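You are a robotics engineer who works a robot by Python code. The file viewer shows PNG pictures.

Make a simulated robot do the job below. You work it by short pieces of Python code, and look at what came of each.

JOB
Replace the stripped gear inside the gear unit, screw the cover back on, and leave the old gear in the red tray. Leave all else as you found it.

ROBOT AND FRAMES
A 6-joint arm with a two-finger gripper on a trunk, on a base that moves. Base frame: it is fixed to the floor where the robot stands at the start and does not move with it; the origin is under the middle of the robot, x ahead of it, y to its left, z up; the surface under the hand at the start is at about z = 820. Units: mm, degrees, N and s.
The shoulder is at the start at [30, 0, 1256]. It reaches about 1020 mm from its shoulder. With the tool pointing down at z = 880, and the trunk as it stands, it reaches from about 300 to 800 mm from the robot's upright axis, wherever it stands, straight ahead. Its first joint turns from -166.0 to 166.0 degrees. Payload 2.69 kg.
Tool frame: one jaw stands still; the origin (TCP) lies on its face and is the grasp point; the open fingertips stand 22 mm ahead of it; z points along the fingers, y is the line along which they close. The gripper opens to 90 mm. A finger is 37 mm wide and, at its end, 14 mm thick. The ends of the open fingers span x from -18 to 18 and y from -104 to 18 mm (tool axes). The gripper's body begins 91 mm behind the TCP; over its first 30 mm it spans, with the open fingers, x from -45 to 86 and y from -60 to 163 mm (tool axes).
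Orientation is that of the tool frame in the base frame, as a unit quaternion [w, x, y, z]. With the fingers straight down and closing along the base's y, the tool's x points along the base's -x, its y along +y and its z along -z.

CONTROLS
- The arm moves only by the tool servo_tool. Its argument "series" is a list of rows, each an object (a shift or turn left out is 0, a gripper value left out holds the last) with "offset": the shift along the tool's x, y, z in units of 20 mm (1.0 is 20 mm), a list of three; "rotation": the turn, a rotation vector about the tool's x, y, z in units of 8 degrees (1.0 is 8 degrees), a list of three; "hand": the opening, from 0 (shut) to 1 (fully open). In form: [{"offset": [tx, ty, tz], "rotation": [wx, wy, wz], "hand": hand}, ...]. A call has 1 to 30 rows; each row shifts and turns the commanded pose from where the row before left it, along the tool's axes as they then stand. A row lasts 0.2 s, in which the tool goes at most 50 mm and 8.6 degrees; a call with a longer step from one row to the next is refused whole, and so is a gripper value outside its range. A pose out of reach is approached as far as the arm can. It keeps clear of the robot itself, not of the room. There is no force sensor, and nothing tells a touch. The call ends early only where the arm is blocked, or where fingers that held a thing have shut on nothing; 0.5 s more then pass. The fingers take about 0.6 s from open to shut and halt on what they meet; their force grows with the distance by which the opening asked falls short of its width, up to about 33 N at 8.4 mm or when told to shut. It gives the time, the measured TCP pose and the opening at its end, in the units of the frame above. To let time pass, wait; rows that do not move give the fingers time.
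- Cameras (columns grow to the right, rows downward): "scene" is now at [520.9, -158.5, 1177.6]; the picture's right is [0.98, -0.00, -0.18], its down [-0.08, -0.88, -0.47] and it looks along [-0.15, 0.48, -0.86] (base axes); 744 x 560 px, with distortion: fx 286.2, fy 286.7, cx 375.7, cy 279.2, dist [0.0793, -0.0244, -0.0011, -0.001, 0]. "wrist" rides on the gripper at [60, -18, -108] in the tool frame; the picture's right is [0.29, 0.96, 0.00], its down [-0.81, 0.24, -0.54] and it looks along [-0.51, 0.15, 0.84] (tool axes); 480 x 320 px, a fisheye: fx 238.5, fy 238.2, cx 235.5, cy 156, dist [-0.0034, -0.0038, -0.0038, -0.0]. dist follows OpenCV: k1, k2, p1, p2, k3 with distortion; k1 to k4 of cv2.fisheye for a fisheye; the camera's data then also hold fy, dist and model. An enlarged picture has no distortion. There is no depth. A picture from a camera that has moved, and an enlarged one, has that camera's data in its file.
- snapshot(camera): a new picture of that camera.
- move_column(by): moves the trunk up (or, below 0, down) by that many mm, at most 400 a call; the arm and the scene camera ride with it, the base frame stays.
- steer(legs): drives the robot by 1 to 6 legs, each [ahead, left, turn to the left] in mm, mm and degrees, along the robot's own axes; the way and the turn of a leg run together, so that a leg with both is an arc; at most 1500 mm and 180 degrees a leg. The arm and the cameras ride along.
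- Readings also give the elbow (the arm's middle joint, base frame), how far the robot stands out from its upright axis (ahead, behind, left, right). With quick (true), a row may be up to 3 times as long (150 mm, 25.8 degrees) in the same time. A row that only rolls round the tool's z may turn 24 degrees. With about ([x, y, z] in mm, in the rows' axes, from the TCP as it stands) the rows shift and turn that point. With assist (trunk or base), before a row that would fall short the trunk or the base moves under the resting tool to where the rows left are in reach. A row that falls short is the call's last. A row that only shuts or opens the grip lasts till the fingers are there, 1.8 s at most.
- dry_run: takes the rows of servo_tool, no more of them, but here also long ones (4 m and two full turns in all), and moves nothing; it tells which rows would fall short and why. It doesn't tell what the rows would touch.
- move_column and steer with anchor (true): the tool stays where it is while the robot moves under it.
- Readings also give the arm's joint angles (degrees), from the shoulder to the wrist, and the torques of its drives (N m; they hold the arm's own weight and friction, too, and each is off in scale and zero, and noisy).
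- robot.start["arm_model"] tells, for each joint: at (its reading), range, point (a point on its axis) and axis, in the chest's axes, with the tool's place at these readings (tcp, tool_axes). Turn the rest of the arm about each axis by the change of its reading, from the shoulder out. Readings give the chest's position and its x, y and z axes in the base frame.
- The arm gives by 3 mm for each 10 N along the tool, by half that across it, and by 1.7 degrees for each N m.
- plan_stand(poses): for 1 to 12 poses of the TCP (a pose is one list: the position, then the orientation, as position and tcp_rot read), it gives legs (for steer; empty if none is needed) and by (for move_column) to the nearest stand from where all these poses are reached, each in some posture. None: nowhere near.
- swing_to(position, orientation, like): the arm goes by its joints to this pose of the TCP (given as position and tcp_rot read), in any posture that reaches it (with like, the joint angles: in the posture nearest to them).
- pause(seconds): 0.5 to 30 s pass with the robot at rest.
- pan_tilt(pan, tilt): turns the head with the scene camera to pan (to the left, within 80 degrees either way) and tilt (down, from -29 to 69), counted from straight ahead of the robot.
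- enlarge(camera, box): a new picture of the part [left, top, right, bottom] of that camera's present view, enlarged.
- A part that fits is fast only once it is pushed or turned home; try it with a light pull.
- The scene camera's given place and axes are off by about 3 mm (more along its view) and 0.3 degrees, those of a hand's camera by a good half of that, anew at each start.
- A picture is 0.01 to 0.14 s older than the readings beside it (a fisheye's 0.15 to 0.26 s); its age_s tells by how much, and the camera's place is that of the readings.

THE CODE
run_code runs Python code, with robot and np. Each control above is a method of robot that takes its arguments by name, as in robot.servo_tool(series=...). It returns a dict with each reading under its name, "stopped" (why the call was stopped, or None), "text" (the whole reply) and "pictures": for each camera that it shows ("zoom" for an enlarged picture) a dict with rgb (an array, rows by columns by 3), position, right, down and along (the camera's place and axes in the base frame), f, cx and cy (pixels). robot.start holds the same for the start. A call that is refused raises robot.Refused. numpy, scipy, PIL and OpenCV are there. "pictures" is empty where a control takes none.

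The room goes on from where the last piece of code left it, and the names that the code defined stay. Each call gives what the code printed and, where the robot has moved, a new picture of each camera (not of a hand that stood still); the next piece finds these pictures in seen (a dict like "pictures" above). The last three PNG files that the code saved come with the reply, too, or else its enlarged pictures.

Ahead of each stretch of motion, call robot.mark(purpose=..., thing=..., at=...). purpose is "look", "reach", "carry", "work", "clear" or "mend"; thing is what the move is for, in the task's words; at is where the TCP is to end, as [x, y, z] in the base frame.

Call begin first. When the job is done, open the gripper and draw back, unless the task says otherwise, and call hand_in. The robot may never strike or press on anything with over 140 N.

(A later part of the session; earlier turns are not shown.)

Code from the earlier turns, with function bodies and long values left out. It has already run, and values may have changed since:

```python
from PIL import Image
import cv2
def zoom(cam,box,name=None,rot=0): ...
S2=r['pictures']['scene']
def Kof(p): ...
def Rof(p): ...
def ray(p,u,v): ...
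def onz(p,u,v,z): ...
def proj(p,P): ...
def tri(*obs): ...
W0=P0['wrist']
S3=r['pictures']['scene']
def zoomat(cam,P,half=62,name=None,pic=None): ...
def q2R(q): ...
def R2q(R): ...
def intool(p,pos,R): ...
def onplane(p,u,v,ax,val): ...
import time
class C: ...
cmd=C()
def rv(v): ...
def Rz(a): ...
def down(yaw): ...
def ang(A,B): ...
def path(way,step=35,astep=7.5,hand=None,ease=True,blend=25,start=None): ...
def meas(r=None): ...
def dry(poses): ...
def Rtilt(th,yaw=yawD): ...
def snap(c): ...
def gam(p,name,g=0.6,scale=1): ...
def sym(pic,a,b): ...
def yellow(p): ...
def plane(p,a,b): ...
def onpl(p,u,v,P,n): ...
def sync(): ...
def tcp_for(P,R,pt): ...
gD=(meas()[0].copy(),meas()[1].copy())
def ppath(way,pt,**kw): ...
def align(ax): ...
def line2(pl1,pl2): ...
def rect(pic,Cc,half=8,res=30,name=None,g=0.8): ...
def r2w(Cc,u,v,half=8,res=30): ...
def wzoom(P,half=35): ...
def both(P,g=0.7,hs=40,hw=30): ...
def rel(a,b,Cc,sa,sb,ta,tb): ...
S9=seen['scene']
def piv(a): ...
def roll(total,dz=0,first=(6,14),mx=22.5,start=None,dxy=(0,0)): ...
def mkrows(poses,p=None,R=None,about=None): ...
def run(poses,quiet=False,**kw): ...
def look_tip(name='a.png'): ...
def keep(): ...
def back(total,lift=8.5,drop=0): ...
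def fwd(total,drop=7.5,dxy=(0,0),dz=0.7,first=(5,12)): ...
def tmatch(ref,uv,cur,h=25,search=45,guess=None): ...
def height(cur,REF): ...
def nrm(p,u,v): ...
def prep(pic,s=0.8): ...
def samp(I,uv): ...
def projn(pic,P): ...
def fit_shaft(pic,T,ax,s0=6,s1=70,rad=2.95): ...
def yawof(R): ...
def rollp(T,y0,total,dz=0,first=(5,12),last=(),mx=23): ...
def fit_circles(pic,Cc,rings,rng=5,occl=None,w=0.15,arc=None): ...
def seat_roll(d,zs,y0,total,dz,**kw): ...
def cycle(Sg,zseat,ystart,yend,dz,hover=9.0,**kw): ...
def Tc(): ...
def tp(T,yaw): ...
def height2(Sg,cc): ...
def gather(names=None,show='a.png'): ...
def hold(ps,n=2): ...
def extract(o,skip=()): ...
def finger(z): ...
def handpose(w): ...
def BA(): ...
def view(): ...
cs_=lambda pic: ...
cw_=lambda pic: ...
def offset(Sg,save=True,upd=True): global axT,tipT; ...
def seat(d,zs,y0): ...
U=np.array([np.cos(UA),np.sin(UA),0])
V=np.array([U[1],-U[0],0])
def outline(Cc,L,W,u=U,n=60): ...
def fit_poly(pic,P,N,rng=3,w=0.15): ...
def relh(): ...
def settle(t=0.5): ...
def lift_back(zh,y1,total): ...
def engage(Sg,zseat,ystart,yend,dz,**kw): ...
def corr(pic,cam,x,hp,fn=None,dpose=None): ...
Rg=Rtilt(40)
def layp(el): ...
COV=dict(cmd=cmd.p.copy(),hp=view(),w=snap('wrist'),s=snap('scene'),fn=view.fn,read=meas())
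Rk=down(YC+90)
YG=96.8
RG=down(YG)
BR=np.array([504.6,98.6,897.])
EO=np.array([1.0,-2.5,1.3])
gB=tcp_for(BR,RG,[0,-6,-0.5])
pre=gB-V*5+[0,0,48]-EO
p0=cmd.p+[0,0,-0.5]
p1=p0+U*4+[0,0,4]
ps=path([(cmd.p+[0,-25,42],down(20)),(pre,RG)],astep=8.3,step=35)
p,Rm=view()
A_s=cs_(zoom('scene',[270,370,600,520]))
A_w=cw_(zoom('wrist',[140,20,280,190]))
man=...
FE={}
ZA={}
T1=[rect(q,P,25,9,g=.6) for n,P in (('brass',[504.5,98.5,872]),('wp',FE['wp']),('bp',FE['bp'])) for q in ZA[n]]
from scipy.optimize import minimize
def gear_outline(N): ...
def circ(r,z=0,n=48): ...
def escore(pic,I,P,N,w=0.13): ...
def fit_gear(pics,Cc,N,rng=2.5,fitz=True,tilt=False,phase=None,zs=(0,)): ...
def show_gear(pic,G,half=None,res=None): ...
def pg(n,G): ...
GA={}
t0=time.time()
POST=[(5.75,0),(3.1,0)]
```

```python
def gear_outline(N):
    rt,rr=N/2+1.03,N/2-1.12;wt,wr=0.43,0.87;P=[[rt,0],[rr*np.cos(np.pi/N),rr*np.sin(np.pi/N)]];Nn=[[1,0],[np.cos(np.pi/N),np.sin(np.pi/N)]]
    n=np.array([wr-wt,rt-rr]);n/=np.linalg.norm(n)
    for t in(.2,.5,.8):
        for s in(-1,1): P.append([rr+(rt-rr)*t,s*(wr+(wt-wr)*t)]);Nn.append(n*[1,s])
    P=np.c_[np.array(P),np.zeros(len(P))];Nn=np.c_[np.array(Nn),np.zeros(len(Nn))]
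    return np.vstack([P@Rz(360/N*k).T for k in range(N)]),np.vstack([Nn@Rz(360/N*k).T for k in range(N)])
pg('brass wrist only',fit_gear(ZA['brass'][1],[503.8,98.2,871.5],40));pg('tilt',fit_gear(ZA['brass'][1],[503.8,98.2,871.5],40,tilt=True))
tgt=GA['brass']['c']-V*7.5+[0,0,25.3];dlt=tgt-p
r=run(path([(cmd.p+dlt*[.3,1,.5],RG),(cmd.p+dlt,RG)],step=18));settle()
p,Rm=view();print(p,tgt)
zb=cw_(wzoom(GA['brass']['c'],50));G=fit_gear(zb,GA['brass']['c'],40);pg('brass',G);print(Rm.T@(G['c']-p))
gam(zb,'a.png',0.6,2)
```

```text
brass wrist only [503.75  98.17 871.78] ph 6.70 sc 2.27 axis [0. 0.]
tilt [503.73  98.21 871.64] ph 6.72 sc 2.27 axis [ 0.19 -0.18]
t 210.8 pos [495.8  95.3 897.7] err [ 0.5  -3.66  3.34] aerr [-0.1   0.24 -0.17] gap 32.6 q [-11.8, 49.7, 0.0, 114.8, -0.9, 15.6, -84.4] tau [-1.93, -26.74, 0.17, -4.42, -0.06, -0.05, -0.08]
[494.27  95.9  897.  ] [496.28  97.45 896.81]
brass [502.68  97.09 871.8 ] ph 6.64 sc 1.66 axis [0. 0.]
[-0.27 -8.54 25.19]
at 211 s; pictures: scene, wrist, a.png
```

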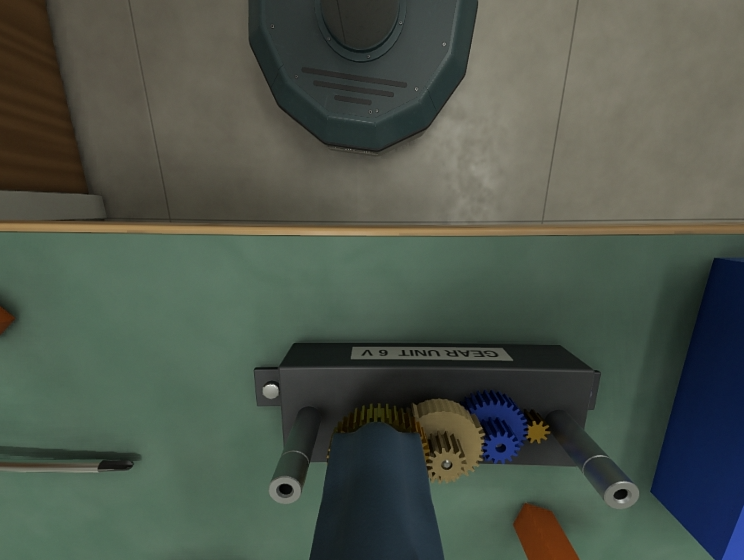

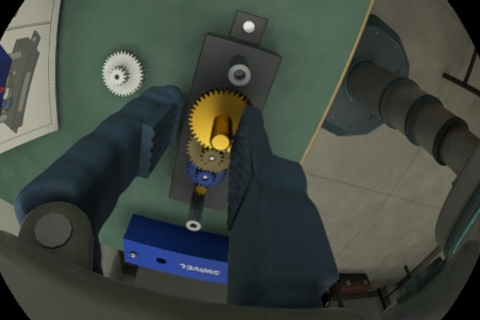

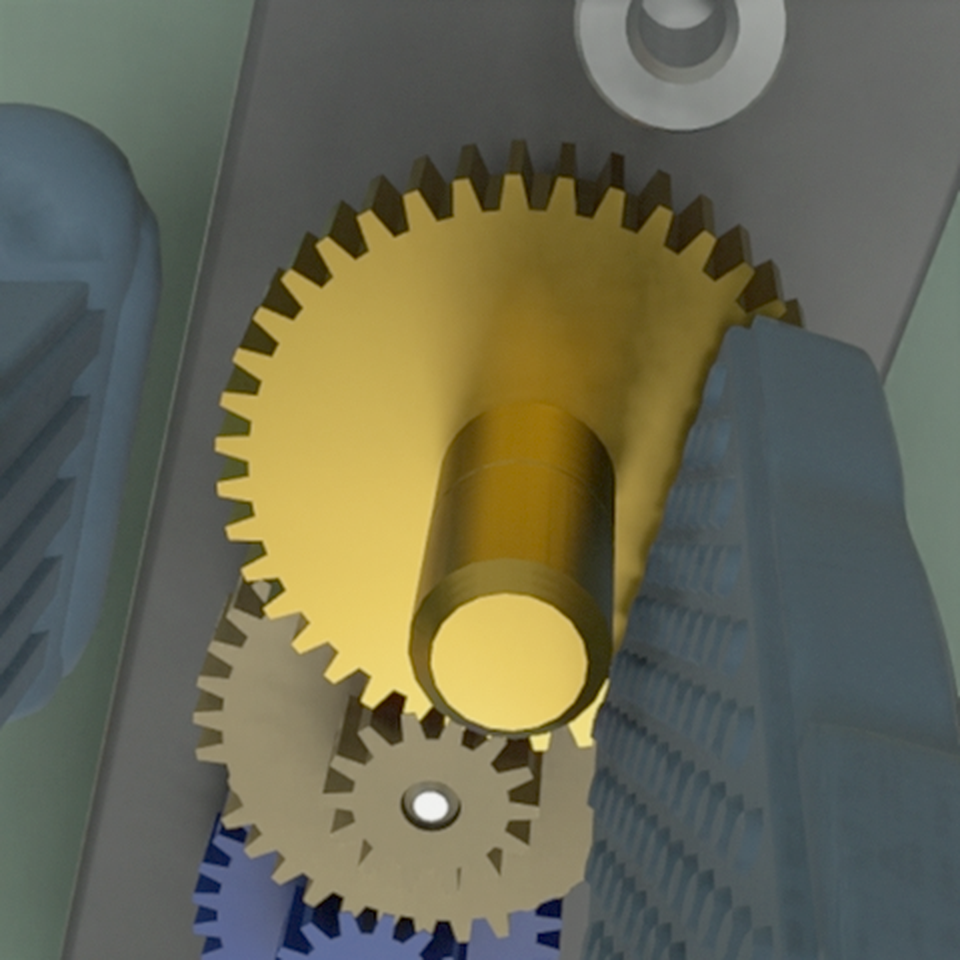

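```python
pb=cmd.p+V*2.4+[0,0,-0.6]
r=run([[pb,RG,0.25],[pb,RG,None],[pb,RG,0.0]]);settle()
def gear_in_hand(cT,N,half=45,**kw):
    p,Rm=view();z=cw_(wzoom(p+Rm@cT,half));G=fit_gear(z,p+Rm@np.array(cT),N,tilt=True,**kw);pg('gear',G);G['T']=Rm.T@(G['c']-p);G['RT']=Rm.T@G['R'];G['pic']=z;G['hp']=(p,Rm);print('  in tool',G['T'],'hand',p,'yaw %.2f'%yawof(Rm),'tool z',np.degrees(-Rm[:2,2]));return G
G=gear_in_hand([-0.3,-6,24.6],40);BRG=dict(G=G,cmd=cmd.p.copy());gam(G['pic'],'a.png',0.6,2)
```

```text
t 212.4 pos [498.2  95.6 896.5] err [ 0.52 -3.65  2.74] aerr [-0.1   0.4  -0.17] gap 10.8 q [-11.7, 50.0, 0.0, 114.3, -1.1, 15.7, -84.2] tau [-2.34, -27.3, -0.21, -5.05, -0.01, -0.24, -0.19]
gear [504.69  98.02 870.53] ph 6.75 sc 0.80 axis [-1.6  -0.42]
  in tool [-0.4  -6.46 24.19] hand [498.37  96.98 894.73] yaw 96.86 tool z [0.1  0.32]
at 213 s; pictures: scene, wrist, a.png
```

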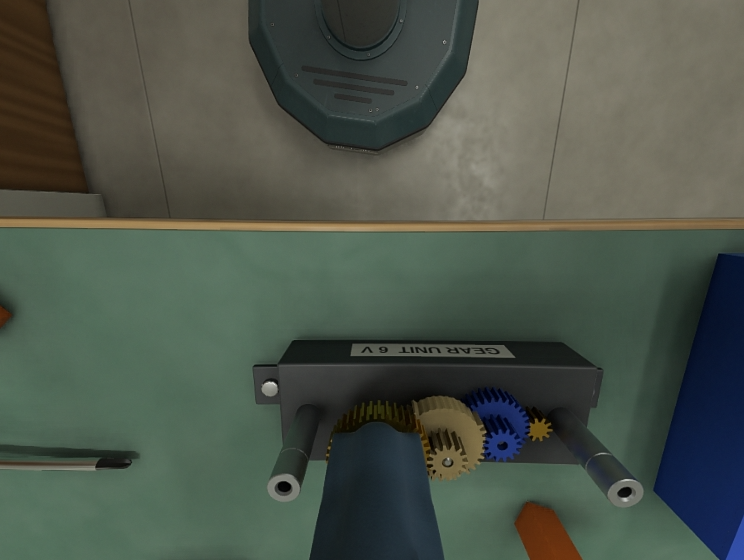

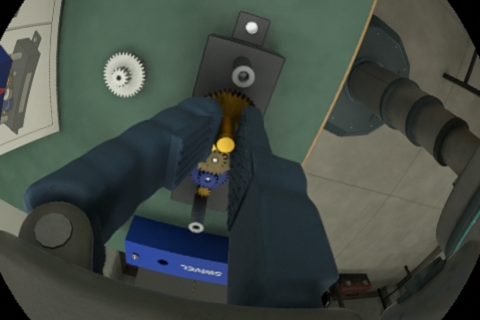

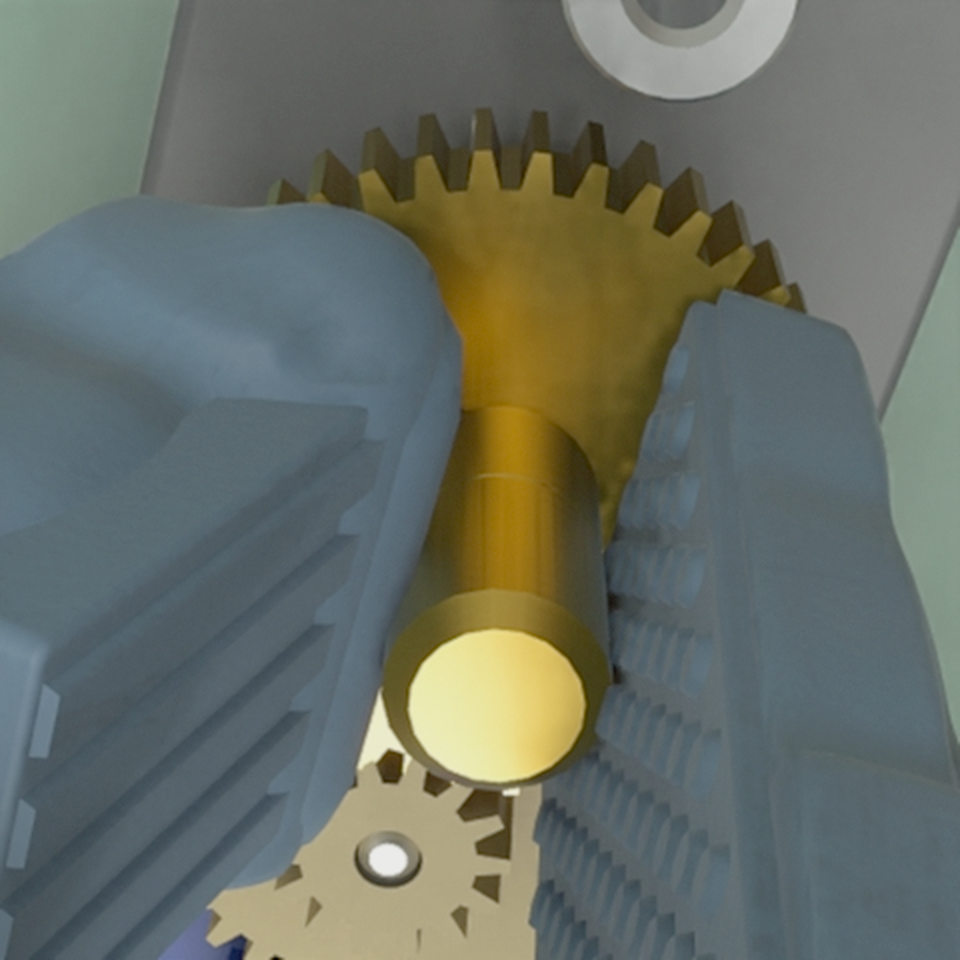

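```python
def posts(show=None):
    """world error of the present hand reading, from the two post tops (seen - map)"""
    out=[];t=[]
    for n in('post1','post2'):
        qs=[cs_(zoomat('scene',FE[n],45)),cw_(wzoom(FE[n],30))];f=[fit_circles(q,FE[n],POST,4) for q in qs]
        X,e=tri(*[(q,*proj(q,c)) for q,(c,s) in zip(qs,f)]);out.append((X,f[0][0],f[1][0]));t+=[rect(q,c,8,10) for q,(c,s) in zip(qs,f)]
        print('  ',n,X-FE[n],e[0].round(2),'scene',(f[0][0]-FE[n])[:2],'wrist',(f[1][0]-FE[n])[:2],'sc %.1f %.1f'%(f[0][1],f[1][1]))
    if show: Image.fromarray(np.hstack(t)).save(show)
    return out
BRG['posts']=posts()
def shaft_top(G):
    p,Rm=G['hp'];c,s=fit_circles(G['pic'],G['c']+Rm@[0,0,-24.8],[(4.45,0)],3);print('  shaft top in tool',Rm.T@(c-p),s);return c
shaft_top(G)
robot.mark(purpose='carry',thing='brass output gear',at=[554,40,853])
r=run([[pb+[0,0,z],RG,None] for z in(2,5,9,14,20,27,33,36)]);settle()
G=gear_in_hand([-0.3,-6,24.6],40);shaft_top(G);gam(G['pic'],'a.png',0.6,1.5)
zz=cs_(zoom('scene',[290,370,490,480]));gam(zz,'b.png',0.6,1.3)
```

```text
post1 [ 0.73 -0.16 -1.36] 0.18 scene [-0.83  0.35] wrist [ 0.85 -0.6 ] sc 2.0 2.2
   post2 [ 0.78  0.11 -1.33] 0.05 scene [-0.62 -1.5 ] wrist [ 1.1  -1.38] sc 1.5 2.4
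  shaft top in tool [-0.33 -5.64 -0.61] 3.003167
t 214.8 pos [499.5  97.3 931.4] err [ 1.82 -1.95  1.64] aerr [-0.02  0.32 -0.17] gap 10.8 q [-11.8, 45.3, 0.0, 115.6, -0.9, 19.0, -84.3] tau [-2.13, -26.32, -0.32, -4.76, 0.04, -0.08, -0.2]
gear [504.56  97.9  907.75] ph 6.78 sc 0.74 axis [-1.91 -0.6 ]
  in tool [-0.25 -6.32 23.79] hand [498.36  97.02 931.56] yaw 96.85 tool z [0.11 0.29]
  shaft top in tool [-0.09 -5.72 -1.01] 3.1509004
at 215 s; pictures: scene, wrist, a.png, b.png
```

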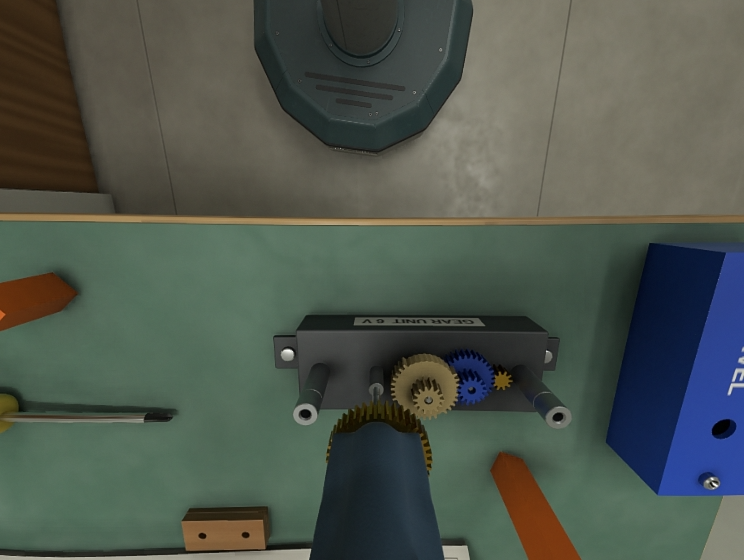

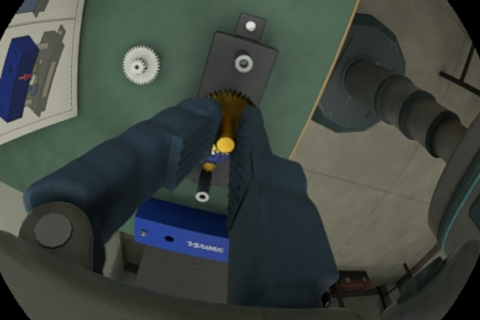

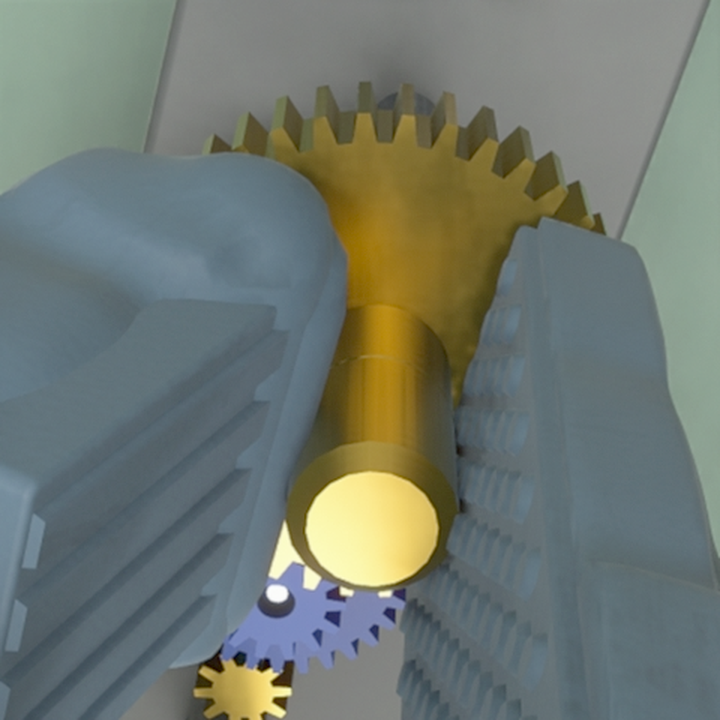

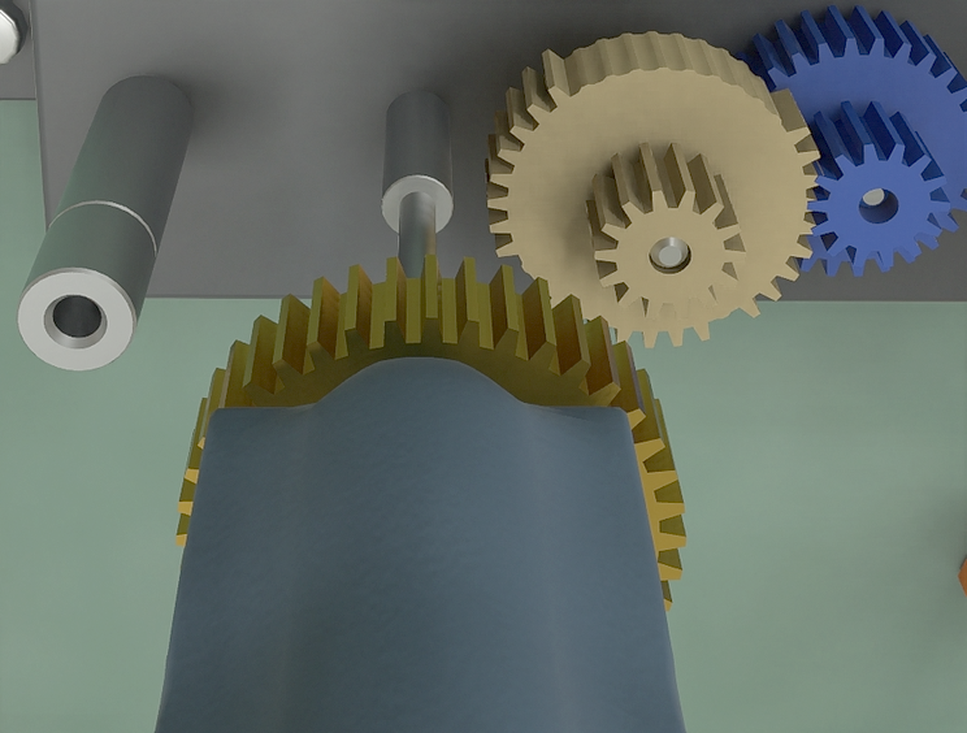

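```python
BRG['G36']=G;BRG['posts36']=posts()
bT=np.array([-0.3,-6.3,32.3]);PB=np.array([564,44,818.0]);c0=cmd.p+cmd.R@bT
ps=ppath([(PB*[1,1,0]+[0,0,c0[2]],RG),(PB+[0,0,8],RG)],bT,step=28,blend=18)+[[tcp_for(PB+[0,0,z],RG,bT),RG,None] for z in(3,0)]
r=run(ps);BRG['park']=cmd.p.copy()
zz=zoom('scene',[300,375,450,475]);gam(zz,'b.png',0.6,1)
robot.mark(purpose='clear',thing='brass output gear',at=(cmd.p+[0,0,60]).tolist())
p0=cmd.p.copy();p1=p0-V*3+[0,0,3]
r=run([[p0,RG,0.2],[p0,RG,0.35],[p1,RG,None],[p1+[0,0,18],RG,None],[p1+[0,0,45],RG,0.56]],quiet=True)
WPN=GA['wwheel']['c'];gW=tcp_for(WPN,RG,[0,-17.3,14.5]);EO=np.array([0.8,-2.3,1.8])
robot.mark(purpose='reach',thing='stripped gear',at=gW.tolist())
r=run(path([(cmd.p+[0,5,25],RG),(gW-V*4+[0,0,45]-EO,RG),(gW-V*3.5+[0,0,22]-EO,RG)],step=28,blend=12));settle()
G=gear_in_hand([0,-21,36.5],36,zs=(-1.5,0,1.5));gam(G['pic'],'a.png',0.6,2);PW=posts()
zs_=cs_(zoomat('scene',[503.7,98.3,873],45));zw_=cw_(wzoom([503.7,98.3,873],30))
Image.fromarray(np.hstack([rect(q,[503.7,98.3,880],12,20,g=.6) for q in(zs_,zw_)])).save('c.png')
```

```text
post1 [-0.31 -1.45  0.29] 0.17 scene [ 0.   -1.35] wrist [-0.4  -1.58] sc 2.2 2.5
   post2 [-0.21 -1.51  0.3 ] 0.05 scene [-0.02 -1.33] wrist [-0.27 -1.18] sc 1.6 2.5
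t 217.4 pos [559.6  40.1 852. ] err [ 1.82 -2.86  1.7 ] aerr [-0.1   0.4  -0.17] gap 10.8 q [-4.5, 58.6, 0.0, 102.1, -0.9, 19.2, -91.7] tau [-2.11, -28.23, 0.15, -4.35, -0.02, -0.22, -0.23]
t 221.8 pos [480.4 122.3 899.2] err [ 1.36 -2.79  1.9 ] aerr [ 0.23  0.26 -0.26] gap 50.7 q [-15.4, 49.0, 0.0, 116.8, -1.6, 13.8, -80.1] tau [-1.39, -27.09, 0.45, -3.45, -0.04, -0.12, -0.21]
gear [500.31 124.88 862.94] ph 6.78 sc 1.68 axis [ 0.04 -0.29]
  in tool [  0.65 -21.17  35.61] hand [479.07 123.08 898.47] yaw 97.01 tool z [-0.24  0.23]
   post1 [-0.17 -0.17  0.43] 0.11 scene [ 0.48 -0.3 ] wrist [-0.2  -0.28] sc 2.1 3.2
   post2 [-0.3  -0.1   0.25] 0.01 scene [0.  0.1] wrist [-0.32  0.15] sc 1.6 2.5
at 222 s; pictures: scene, wrist, b.png, a.png, c.png
```

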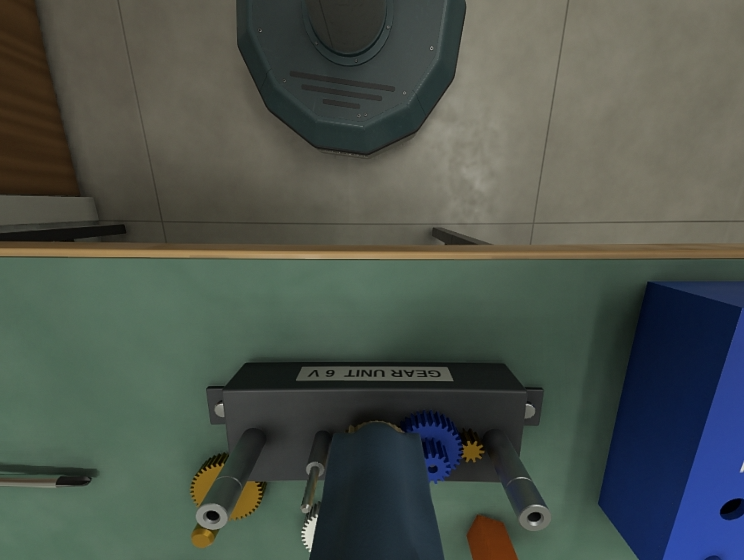

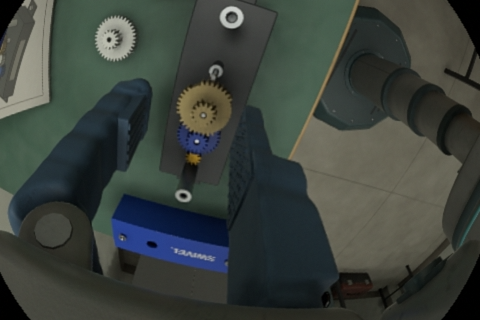

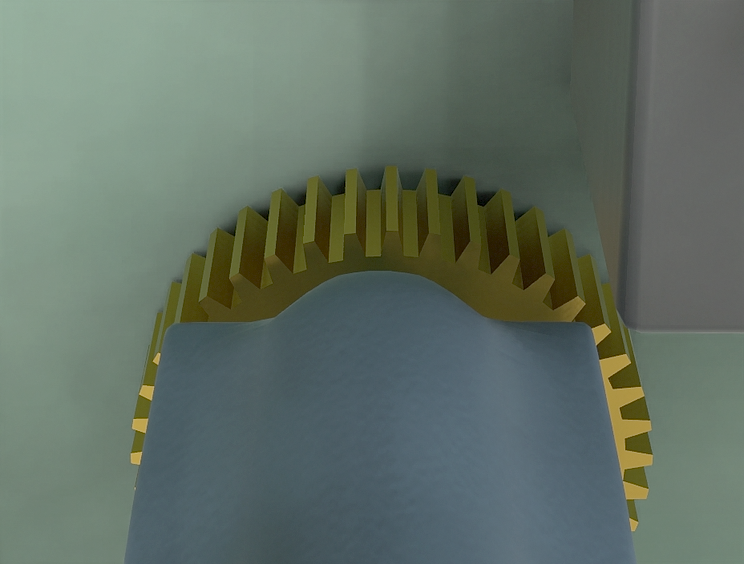

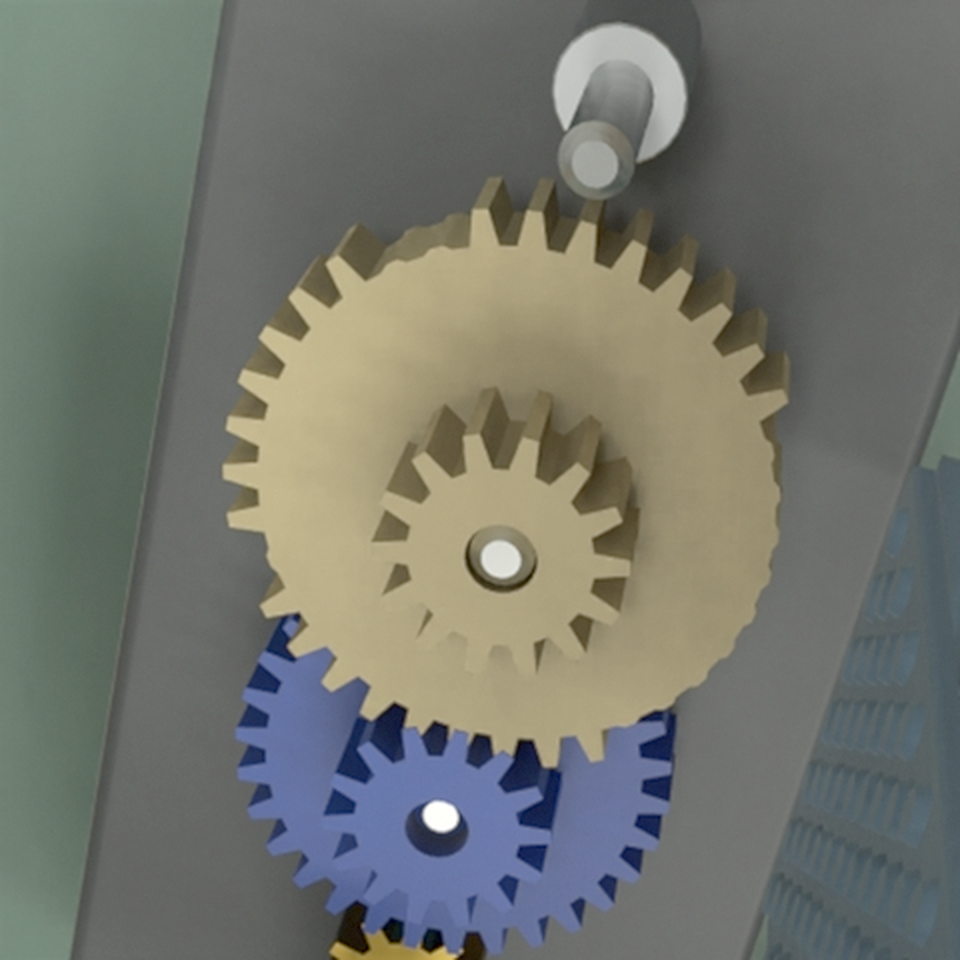

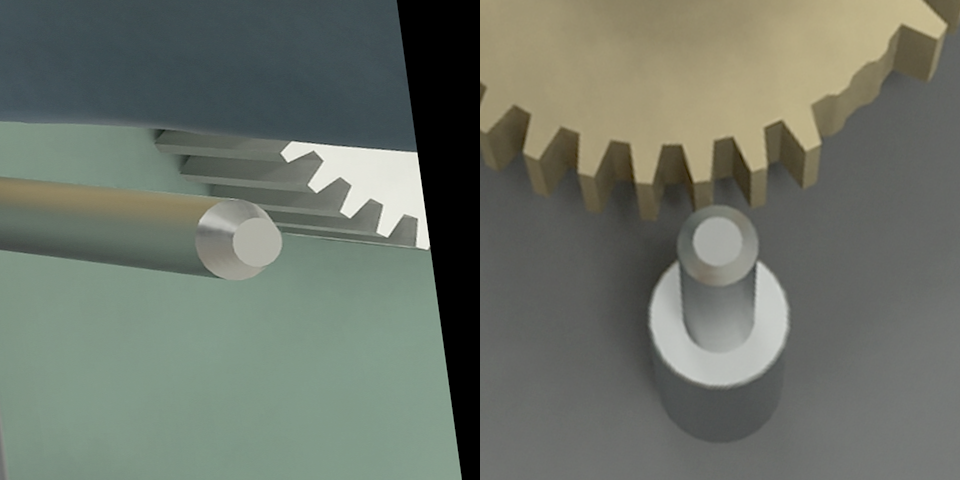

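```python
werr=np.mean([PW[i][0]-FE[n] for i,n in enumerate(('post1','post2'))],0)
X,e=tri(*[(q,*proj(q,fit_circles(q,[503.7,98.3,881],[(1.2,0),(2.0,-1.2)],1.5)[0])) for q in(zs_,zw_)]);FE['bpin']=X-werr;print(FE['bpin'],e)
c,s=fit_circles(G['pic'],[500.4,125.1,871.9],[(1.2,0)],1.5);FE['wpin']=c-werr;print(FE['wpin'],s,FE['wp'])
p,Rm=G['hp'];dlt=Rm@(G['T']-[0,-18.0,14.5])
pw=cmd.p+dlt
r=run([[cmd.p+dlt*[.3,1,.4],RG,None],[cmd.p+dlt*[.6,1,.8],RG,None],[pw,RG,None],[pw,RG,0.42],[pw,RG,0.2]]);settle()
G=gear_in_hand([0,-17.5,14.5],36,zs=(-1.5,0,1.5),half=55);gam(G['pic'],'a.png',0.6,2);OLD=dict(G=G,cmd=cmd.p.copy(),posts=posts())
```

```text
[503.85  98.39 880.33] [0.16 0.16]
[500.56 125.01 871.56] 2.729367 [500.45 125.18 871.56]
t 224.2 pos [484.2 122.2 881.1] err [ 1.84 -2.55  4.9 ] aerr [ 0.32  0.02 -0.09] gap 22.7 q [-15.0, 51.8, 0.0, 115.3, -0.3, 12.5, -81.7] tau [-1.39, -23.55, -0.18, -0.99, -0.02, 0.67, -0.15]
gear [501.29 125.12 861.97] ph 7.12 sc 1.11 axis [-2.19 -0.73]
  in tool [  0.05 -17.4   17.17] hand [483.95 123.02 879.08] yaw 97.10 tool z [-0.23  0.02]
   post1 [ 0.8  -0.33 -2.21] 0.22 scene [-3.    0.98] wrist [ 0.9 -0.1] sc 0.7 3.2
   post2 [ 0.45  1.18 -2.23] 0.59 scene [-3.45 -2.03] wrist [ 0.72 -0.43] sc 0.7 2.6
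at 225 s; pictures: scene, wrist, a.png
```

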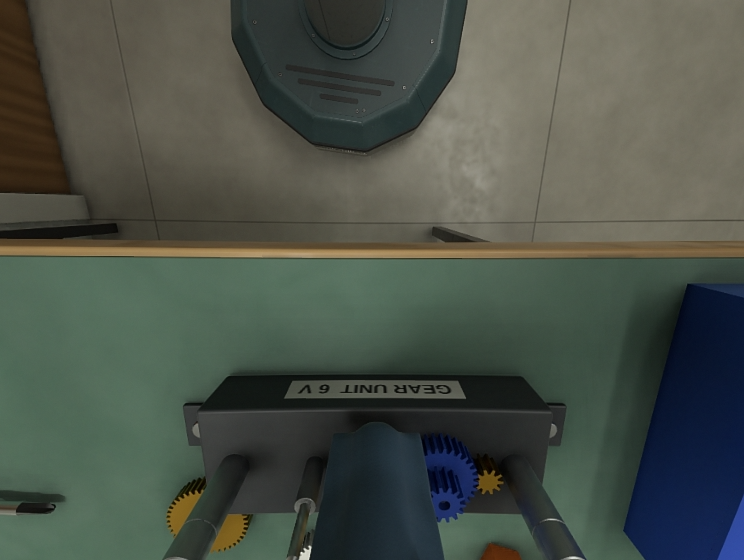

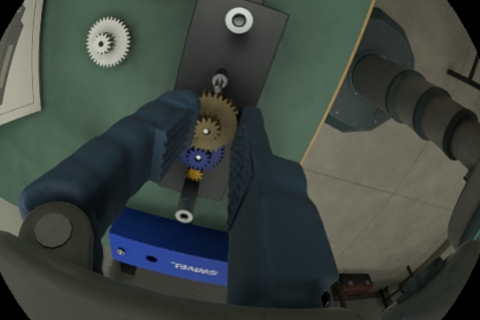

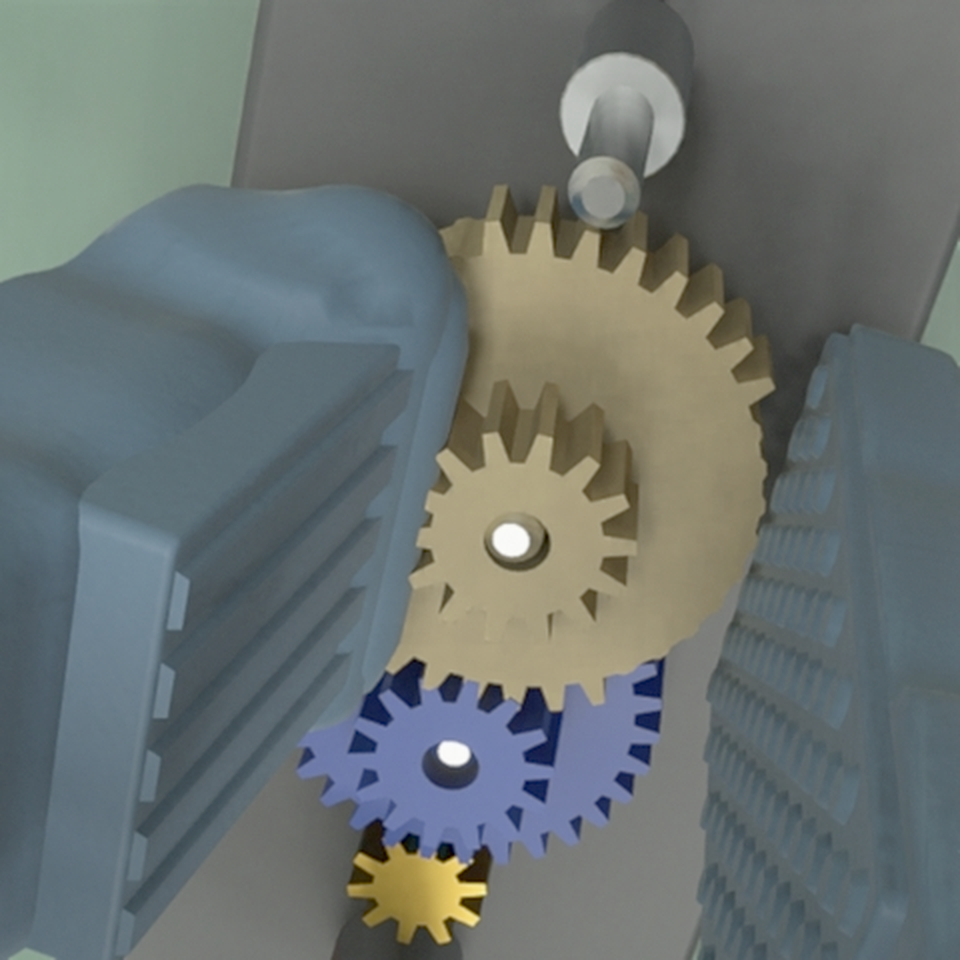

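```python
zt=intool(G['pic'],*G['hp'])
out=[(75,262),(115,228),(160,197),(200,185),(270,192),(340,184),(390,195),(425,220),(450,260),(466,305),(467,345)]
for x in (14,16,18):
    print(x,[tuple(onplane(zt,u/2,v/2,0,x)[1:].round(1)) for u,v in out])
print('pad rear',sym(zt,np.array([172,550])/2,np.array([112,955])/2)[0],'pad front',sym(zt,np.array([398,347])/2,np.array([322,715])/2)[0])
for u,v in [(467,345),(445,460),(400,640)]: print([onplane(zt,u/2,v/2,2,z) for z in (4,8,12)])
print('ridge',[onplane(zt,u/2,v/2,0,12.5) for u,v in[(413,372),(394,447),(378,515)]])
```

```text
14 [(np.float64(-45.9), np.float64(0.9)), (np.float64(-45.5), np.float64(7.7)), (np.float64(-44.6), np.float64(14.9)), (np.float64(-43.1), np.float64(19.1)), (np.float64(-38.9), np.float64(21.6)), (np.float64(-35.2), np.float64(27.2)), (np.float64(-31.7), np.float64(27.9)), (np.float64(-28.7), np.float64(24.9)), (np.float64(-26.1), np.float64(18.6)), (np.float64(-24.0), np.float64(11.4)), (np.float64(-23.1), np.float64(5.0))]
16 [(np.float64(-44.7), np.float64(-3.8)), (np.float64(-44.3), np.float64(2.7)), (np.float64(-43.5), np.float64(9.6)), (np.float64(-42.0), np.float64(13.6)), (np.float64(-38.0), np.float64(16.0)), (np.float64(-34.4), np.float64(21.3)), (np.float64(-31.1), np.float64(22.0)), (np.float64(-28.3), np.float64(19.2)), (np.float64(-25.8), np.float64(13.1)), (np.float64(-23.8), np.float64(6.2)), (np.float64(-23.0), np.float64(0.1))]
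18 [(np.float64(-43.5), np.float64(-8.5)), (np.float64(-43.2), np.float64(-2.4)), (np.float64(-42.4), np.float64(4.2)), (np.float64(-40.9), np.float64(8.1)), (np.float64(-37.2), np.float64(10.3)), (np.float64(-33.7), np.float64(15.5)), (np.float64(-30.6), np.float64(16.2)), (np.float64(-27.8), np.float64(13.4)), (np.float64(-25.4), np.float64(7.6)), (np.float64(-23.6), np.float64(1.1)), (np.float64(-22.8), np.float64(-4.8))]
pad rear [ 12.8  -33.05 -26.49] pad front [ 13.65 -26.95   2.55]
[array([ 14.39, -23.11,   4.  ]), array([ 12.76, -23.27,   8.  ]), array([ 11.13, -23.43,  12.  ])]
[array([  6.5 , -22.81,   4.  ]), array([  4.58, -22.96,   8.  ]), array([  2.67, -23.11,  12.  ])]
[array([ -7.23, -22.99,   4.  ]), array([ -9.64, -23.14,   8.  ]), array([-12.04, -23.3 ,  12.  ])]
ridge [array([ 12.5 , -25.81,   2.18]), array([ 12.5 , -25.24,  -8.65]), array([ 12.5 , -24.74, -17.07])]
at 225 s; pictures: none, as the robot has not moved
```

```python
def pin_top(G,N=14,dz=9,**kw):
    p,Rm=G['hp'];H=fit_gear(G['pic'],G['c']+[0,0,dz],N,rng=1.5,**kw);pg('  pinion',H);H['T']=Rm.T@(H['c']-p);print('    in tool',H['T']);return H
pin_top(G,fitz=False)
robot.mark(purpose='carry',thing='stripped gear',at=(pw+[0,0,40]).tolist())
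r=run([[pw+[0,0,z],RG,None] for z in(3,6,10,15,21,28,36,42)]);settle()
G=gear_in_hand([0,-17.4,17.2],36,zs=(-1.5,0,1.5),half=55);gam(G['pic'],'a.png',0.6,2);pin_top(G,fitz=False)
print('tray',[tri((S9,*a_),(S2,*b_)) for a_,b_ in [((568,121),(504,339)),((552,117),(508,301)),((657,92),(559,386))]])
```

```text
pinion [500.99 125.07 870.97] ph 20.37 sc 1.53 axis [0. 0.]
    in tool [  0.07 -17.13   8.17]
t 226.8 pos [484.  121.1 920.2] err [ 1.64 -3.65  2.  ] aerr [-0.17  0.15 -0.26] gap 22.7 q [-15.1, 46.4, 0.0, 116.8, -0.2, 16.8, -81.6] tau [-0.74, -27.6, -0.02, -3.92, -0.09, -0.2, -0.2]
gear [500.03 124.04 903.45] ph 6.99 sc 0.94 axis [-2.45 -0.75]
  in tool [  0.05 -17.31  17.06] hand [482.88 122.02 920.56] yaw 96.96 tool z [0.15 0.11]
  pinion [499.79 123.98 912.45] ph 20.14 sc 1.48 axis [0. 0.]
    in tool [  0.09 -17.04   8.06]
tray [(array([ 733.53, -598.78,  826.1 ]), array([5.3, 5.3])), (array([ 729.99, -528.15,  822.66]), array([1.83, 1.83])), (array([ 731.42, -532.09,  961.57]), array([1.51, 1.51]))]
at 227 s; pictures: scene, wrist, a.png
```

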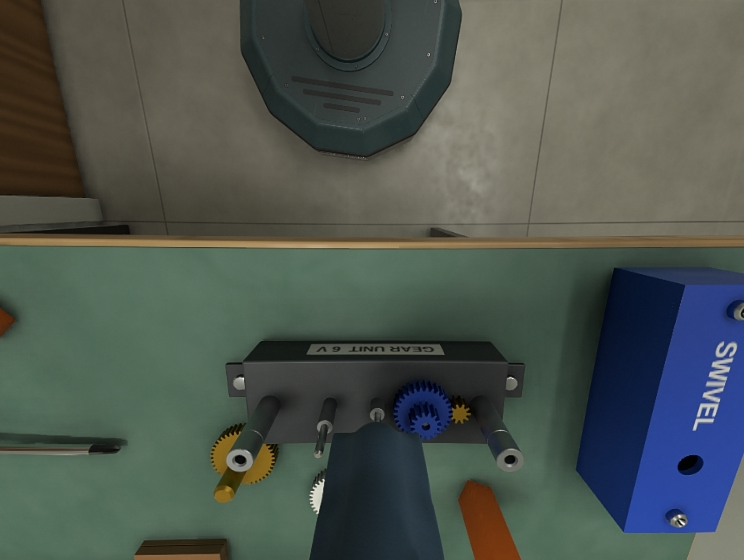

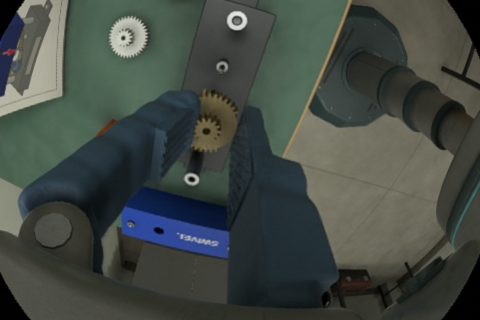

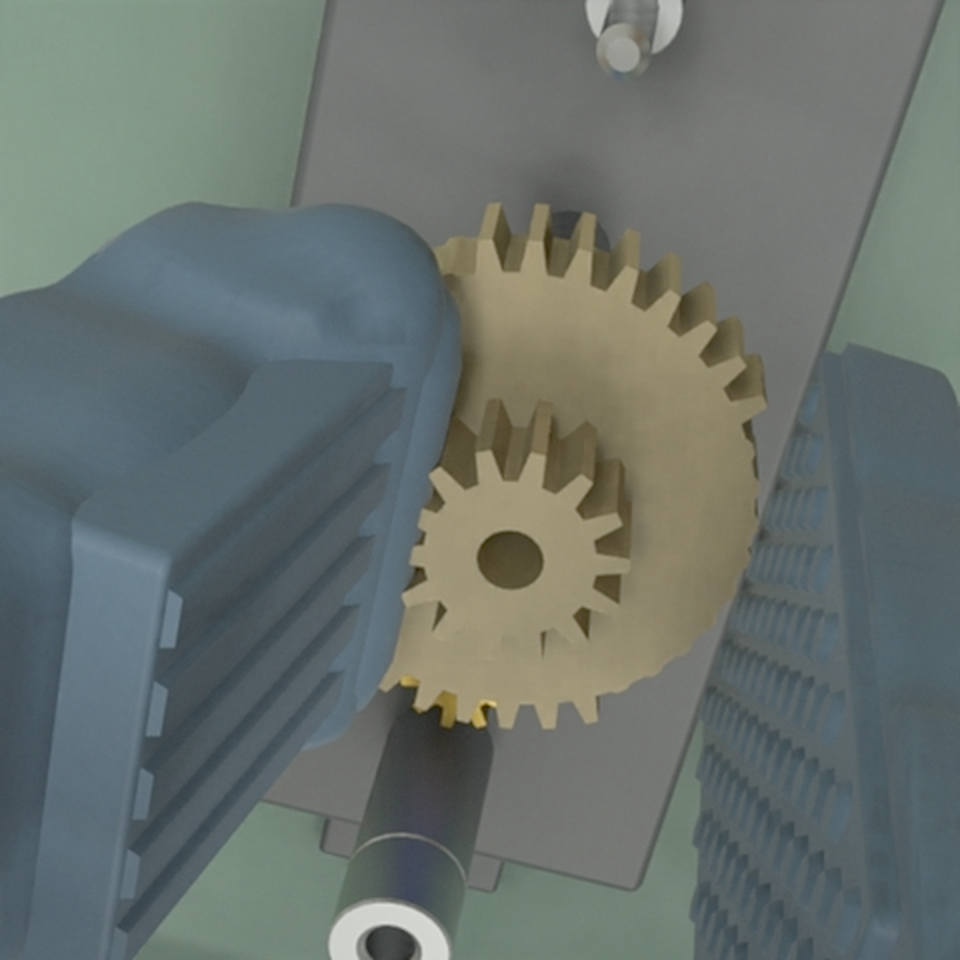

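```python
print('tray',[onz(S9,*uv,838) for uv in [(571,119),(597,112),(594,152),(570,161)]])
print('chute',[onz(S9,*uv,820) for uv in [(538,207),(538,217)]],[onz(S9,*uv,900) for uv in [(549,199),(578,193),(578,208),(549,218)]])
print('floor',[onz(S2,*uv,0) for uv in [(328,233),(170,246),(130,235),(33,97),(0,315)]],[onz(S3,*uv,0) for uv in [(50,444)]])
print('table far corners',onz(S2,648,367,820),onz(W0,29,21,820))
r=robot.plan_stand(poses=[[690,-640,855]+R2q(down(50)),[690,-640,1000]+R2q(down(50))]);print(r['text'])
r=robot.plan_stand(poses=[[730,-680,855]+R2q(down(50)),[690,-640,1010]+R2q(down(50)),[475,316,850]+R2q(Rk),[510,190,1065]+R2q(down(-90)),gD[0].tolist()+R2q(Rg)]);print(r['text'])
```

```text
tray [array([ 727.85, -572.18,  838.  ]), array([ 748.  , -687.71,  838.  ]), array([ 672.87, -707.64,  838.  ]), array([ 655.25, -594.96,  838.  ])]
chute [array([ 572.22, -525.24,  820.  ]), array([ 551.9 , -530.12,  820.  ])] [array([ 595.13, -383.2 ,  900.  ]), array([ 597.69, -484.87,  900.  ]), array([ 572.19, -494.61,  900.  ]), array([ 566.08, -391.2 ,  900.  ])]
floor [array([ 321.36, -814.37,    0.  ]), array([-376.91, -884.5 ,    0.  ]), array([-518.61, -833.24,    0.  ]), array([-585.07, -340.26,    0.  ]), array([-1361.43, -1285.14,     0.  ])] [array([-577.46, -338.77,    0.  ])]
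table far corners [ 999.23 -673.34  820.  ] [ 516.76 -732.86  820.  ]
legs: [[225.0, -225.0, 0.0]]
by: 0.0
legs: [[225.0, -225.0, 0.0]]
by: -100.0
at 227 s; pictures: scene, wrist
```

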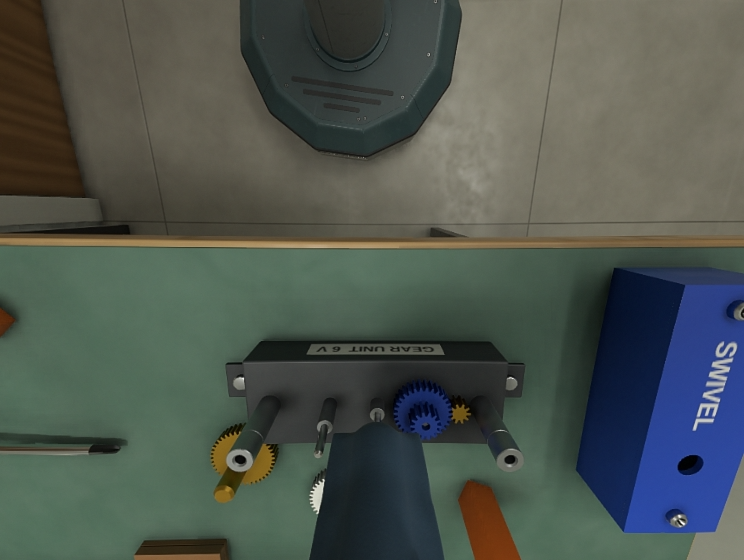

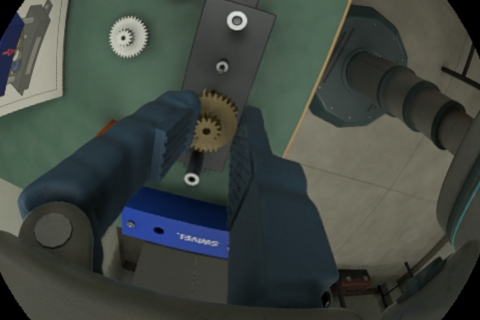

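```python
TR=np.array([700,-640,823.])
robot.mark(purpose='carry',thing='stripped gear',at=[683,-642,850])
r=run(path([(cmd.p+[0,-25,40],RG),(cmd.p+[0,-110,80],RG)],step=35),quiet=True)
def drive(leg):
    b0=np.array(cmd.last['robot x, y, heading']);m0=meas()
    r=robot.steer(legs=[leg]);cmd.last=r;b1=np.array(r['robot x, y, heading']);D=Rz(b1[2]-b0[2])
    cmd.p=np.r_[b1[:2],0]+D@(cmd.p-np.r_[b0[:2],0]);cmd.R=D@cmd.R;p,R=meas();print(r['stopped'],b1,p,'err',p-cmd.p,ang(cmd.R,R));return r
r=drive([110,-260,0])
ps=path([([660,-520,1015],RG),([680,-635,1005],RG)],step=42);dry(ps)
r=run(ps);settle()
```

```text
None [ 106.4 -264.1    0.1] [ 593.2 -244.8 1001.7] err [4.94 5.95 3.5 ] [-0.17  0.15 -0.58]
every row is in reach
t 234.8 pos [ 686.6 -627.7 1006.6] err [6.6 7.3 1.6] aerr [-0.25  0.07 -0.58] gap 22.7 q [34.1, 53.3, 0.0, 78.1, -0.1, 48.4, -131.0] tau [-2.16, -33.92, -0.26, -8.03, -0.21, -0.18, -0.2]
at 235 s; pictures: scene, wrist
```

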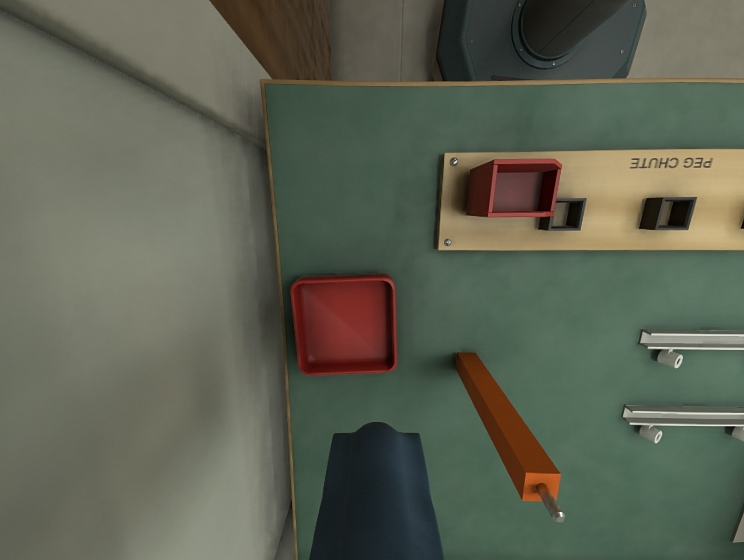

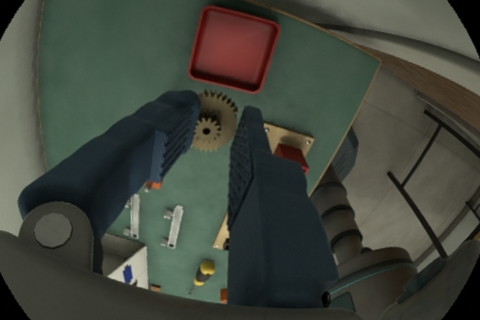

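```python
p,Rm=view();s_=cs_(snap('scene'));w_=cw_(view.w)
K=[tri((s_,*a_),(w_,*b_)) for a_,b_ in [((293,280),(279,26)),((393,277),(262,90)),((396,370),(190,74)),((301,373),(204,9))]]
for k in K: print(k)
TC=np.mean([k[0] for k in K],0);print(TC)
print('table corner',tri((s_,261,80),(w_,381,61)))
print('post3 base',onz(s_,466,358,820),'top',onz(s_,559,517,962))
print('chute top',tri((s_,494,160),(w_,309,166)),[onz(s_,*uv,828) for uv in[(470,170),(466,214)]])
print('wall foot',[onz(s_,*uv,0) for uv in[(0,8),(150,90),(262,146)]])
```

```text
(array([ 666.63, -702.86,  836.53]), array([0.92, 0.92]))
(array([ 651.39, -621.04,  838.39]), array([2.64, 2.64]))
(array([ 737.77, -605.91,  840.21]), array([2.39, 2.39]))
(array([ 749.42, -687.18,  845.92]), array([1.74, 1.74]))
[ 701.3  -654.25  840.26]
table corner (array([ 517.19, -737.94,  821.36]), array([0.7, 0.7]))
post3 base [ 728.56 -534.21  820.  ] top [ 733.62 -531.53  962.  ]
chute top (array([ 557.84, -568.02,  872.23]), array([0.85, 0.85])) [array([ 559.05, -568.61,  828.  ]), array([ 593.  , -564.43,  828.  ])]
wall foot [array([  177.36, -1833.9 ,     0.  ]), array([  342.23, -1398.64,     0.  ]), array([  452.38, -1050.32,     0.  ])]
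at 235 s; pictures: 689_zoom.png
```

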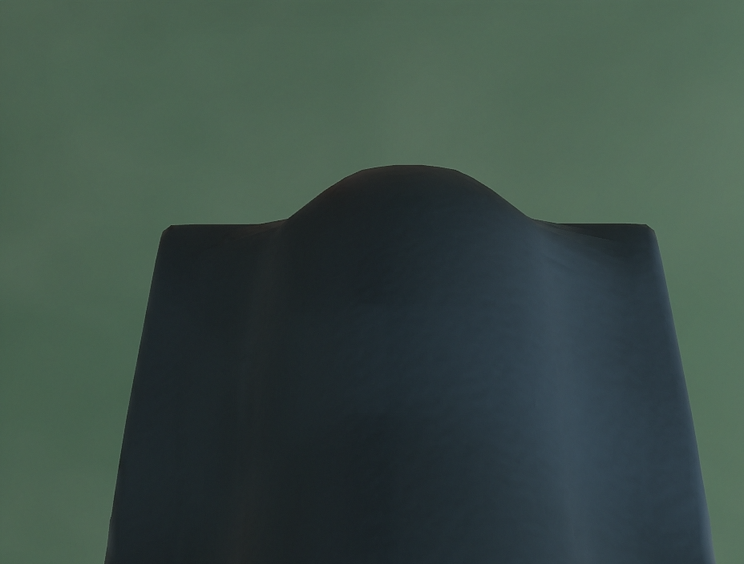

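```python
o1,d1=ray(s_,150,90);o2,d2=ray(w_,420,50)
t=np.linalg.solve(np.c_[d1[:2],-d2[:2]],(o2-o1)[:2]);print('door frame',o1[:2]+t[0]*d1[:2])
# carry the bookkeeping over to the new stand
cmd.p=cmd.p+[5.5,7,1.8];cmd.R=Rz(0.4)@cmd.R
gT=np.array([0,-17.3,25.1]);Pt=np.r_[(TC+U*11)[:2],822.5]
ps=ppath([(Pt+[0,0,110],RG),(Pt+[0,0,9],RG)],gT,step=35,blend=20)+[[tcp_for(Pt+[0,0,z],RG,gT),RG,None] for z in(4,0.5)]
r=run(ps);zz=zoom('scene',[300,375,450,475]);gam(zz,'b.png',0.6,1)
```

```text
door frame [ 558.28 -753.58]
t 237.3 pos [ 685.7 -647.1  848.9] err [ 2.88 -1.73  0.8 ] aerr [0.15 0.17 0.07] gap 22.7 q [35.5, 70.5, 0.0, 70.1, 0.0, 39.0, -132.0] tau [-1.14, -33.89, -0.31, -8.04, -0.11, -0.11, -0.18]
at 237 s; pictures: scene, wrist, b.png
```

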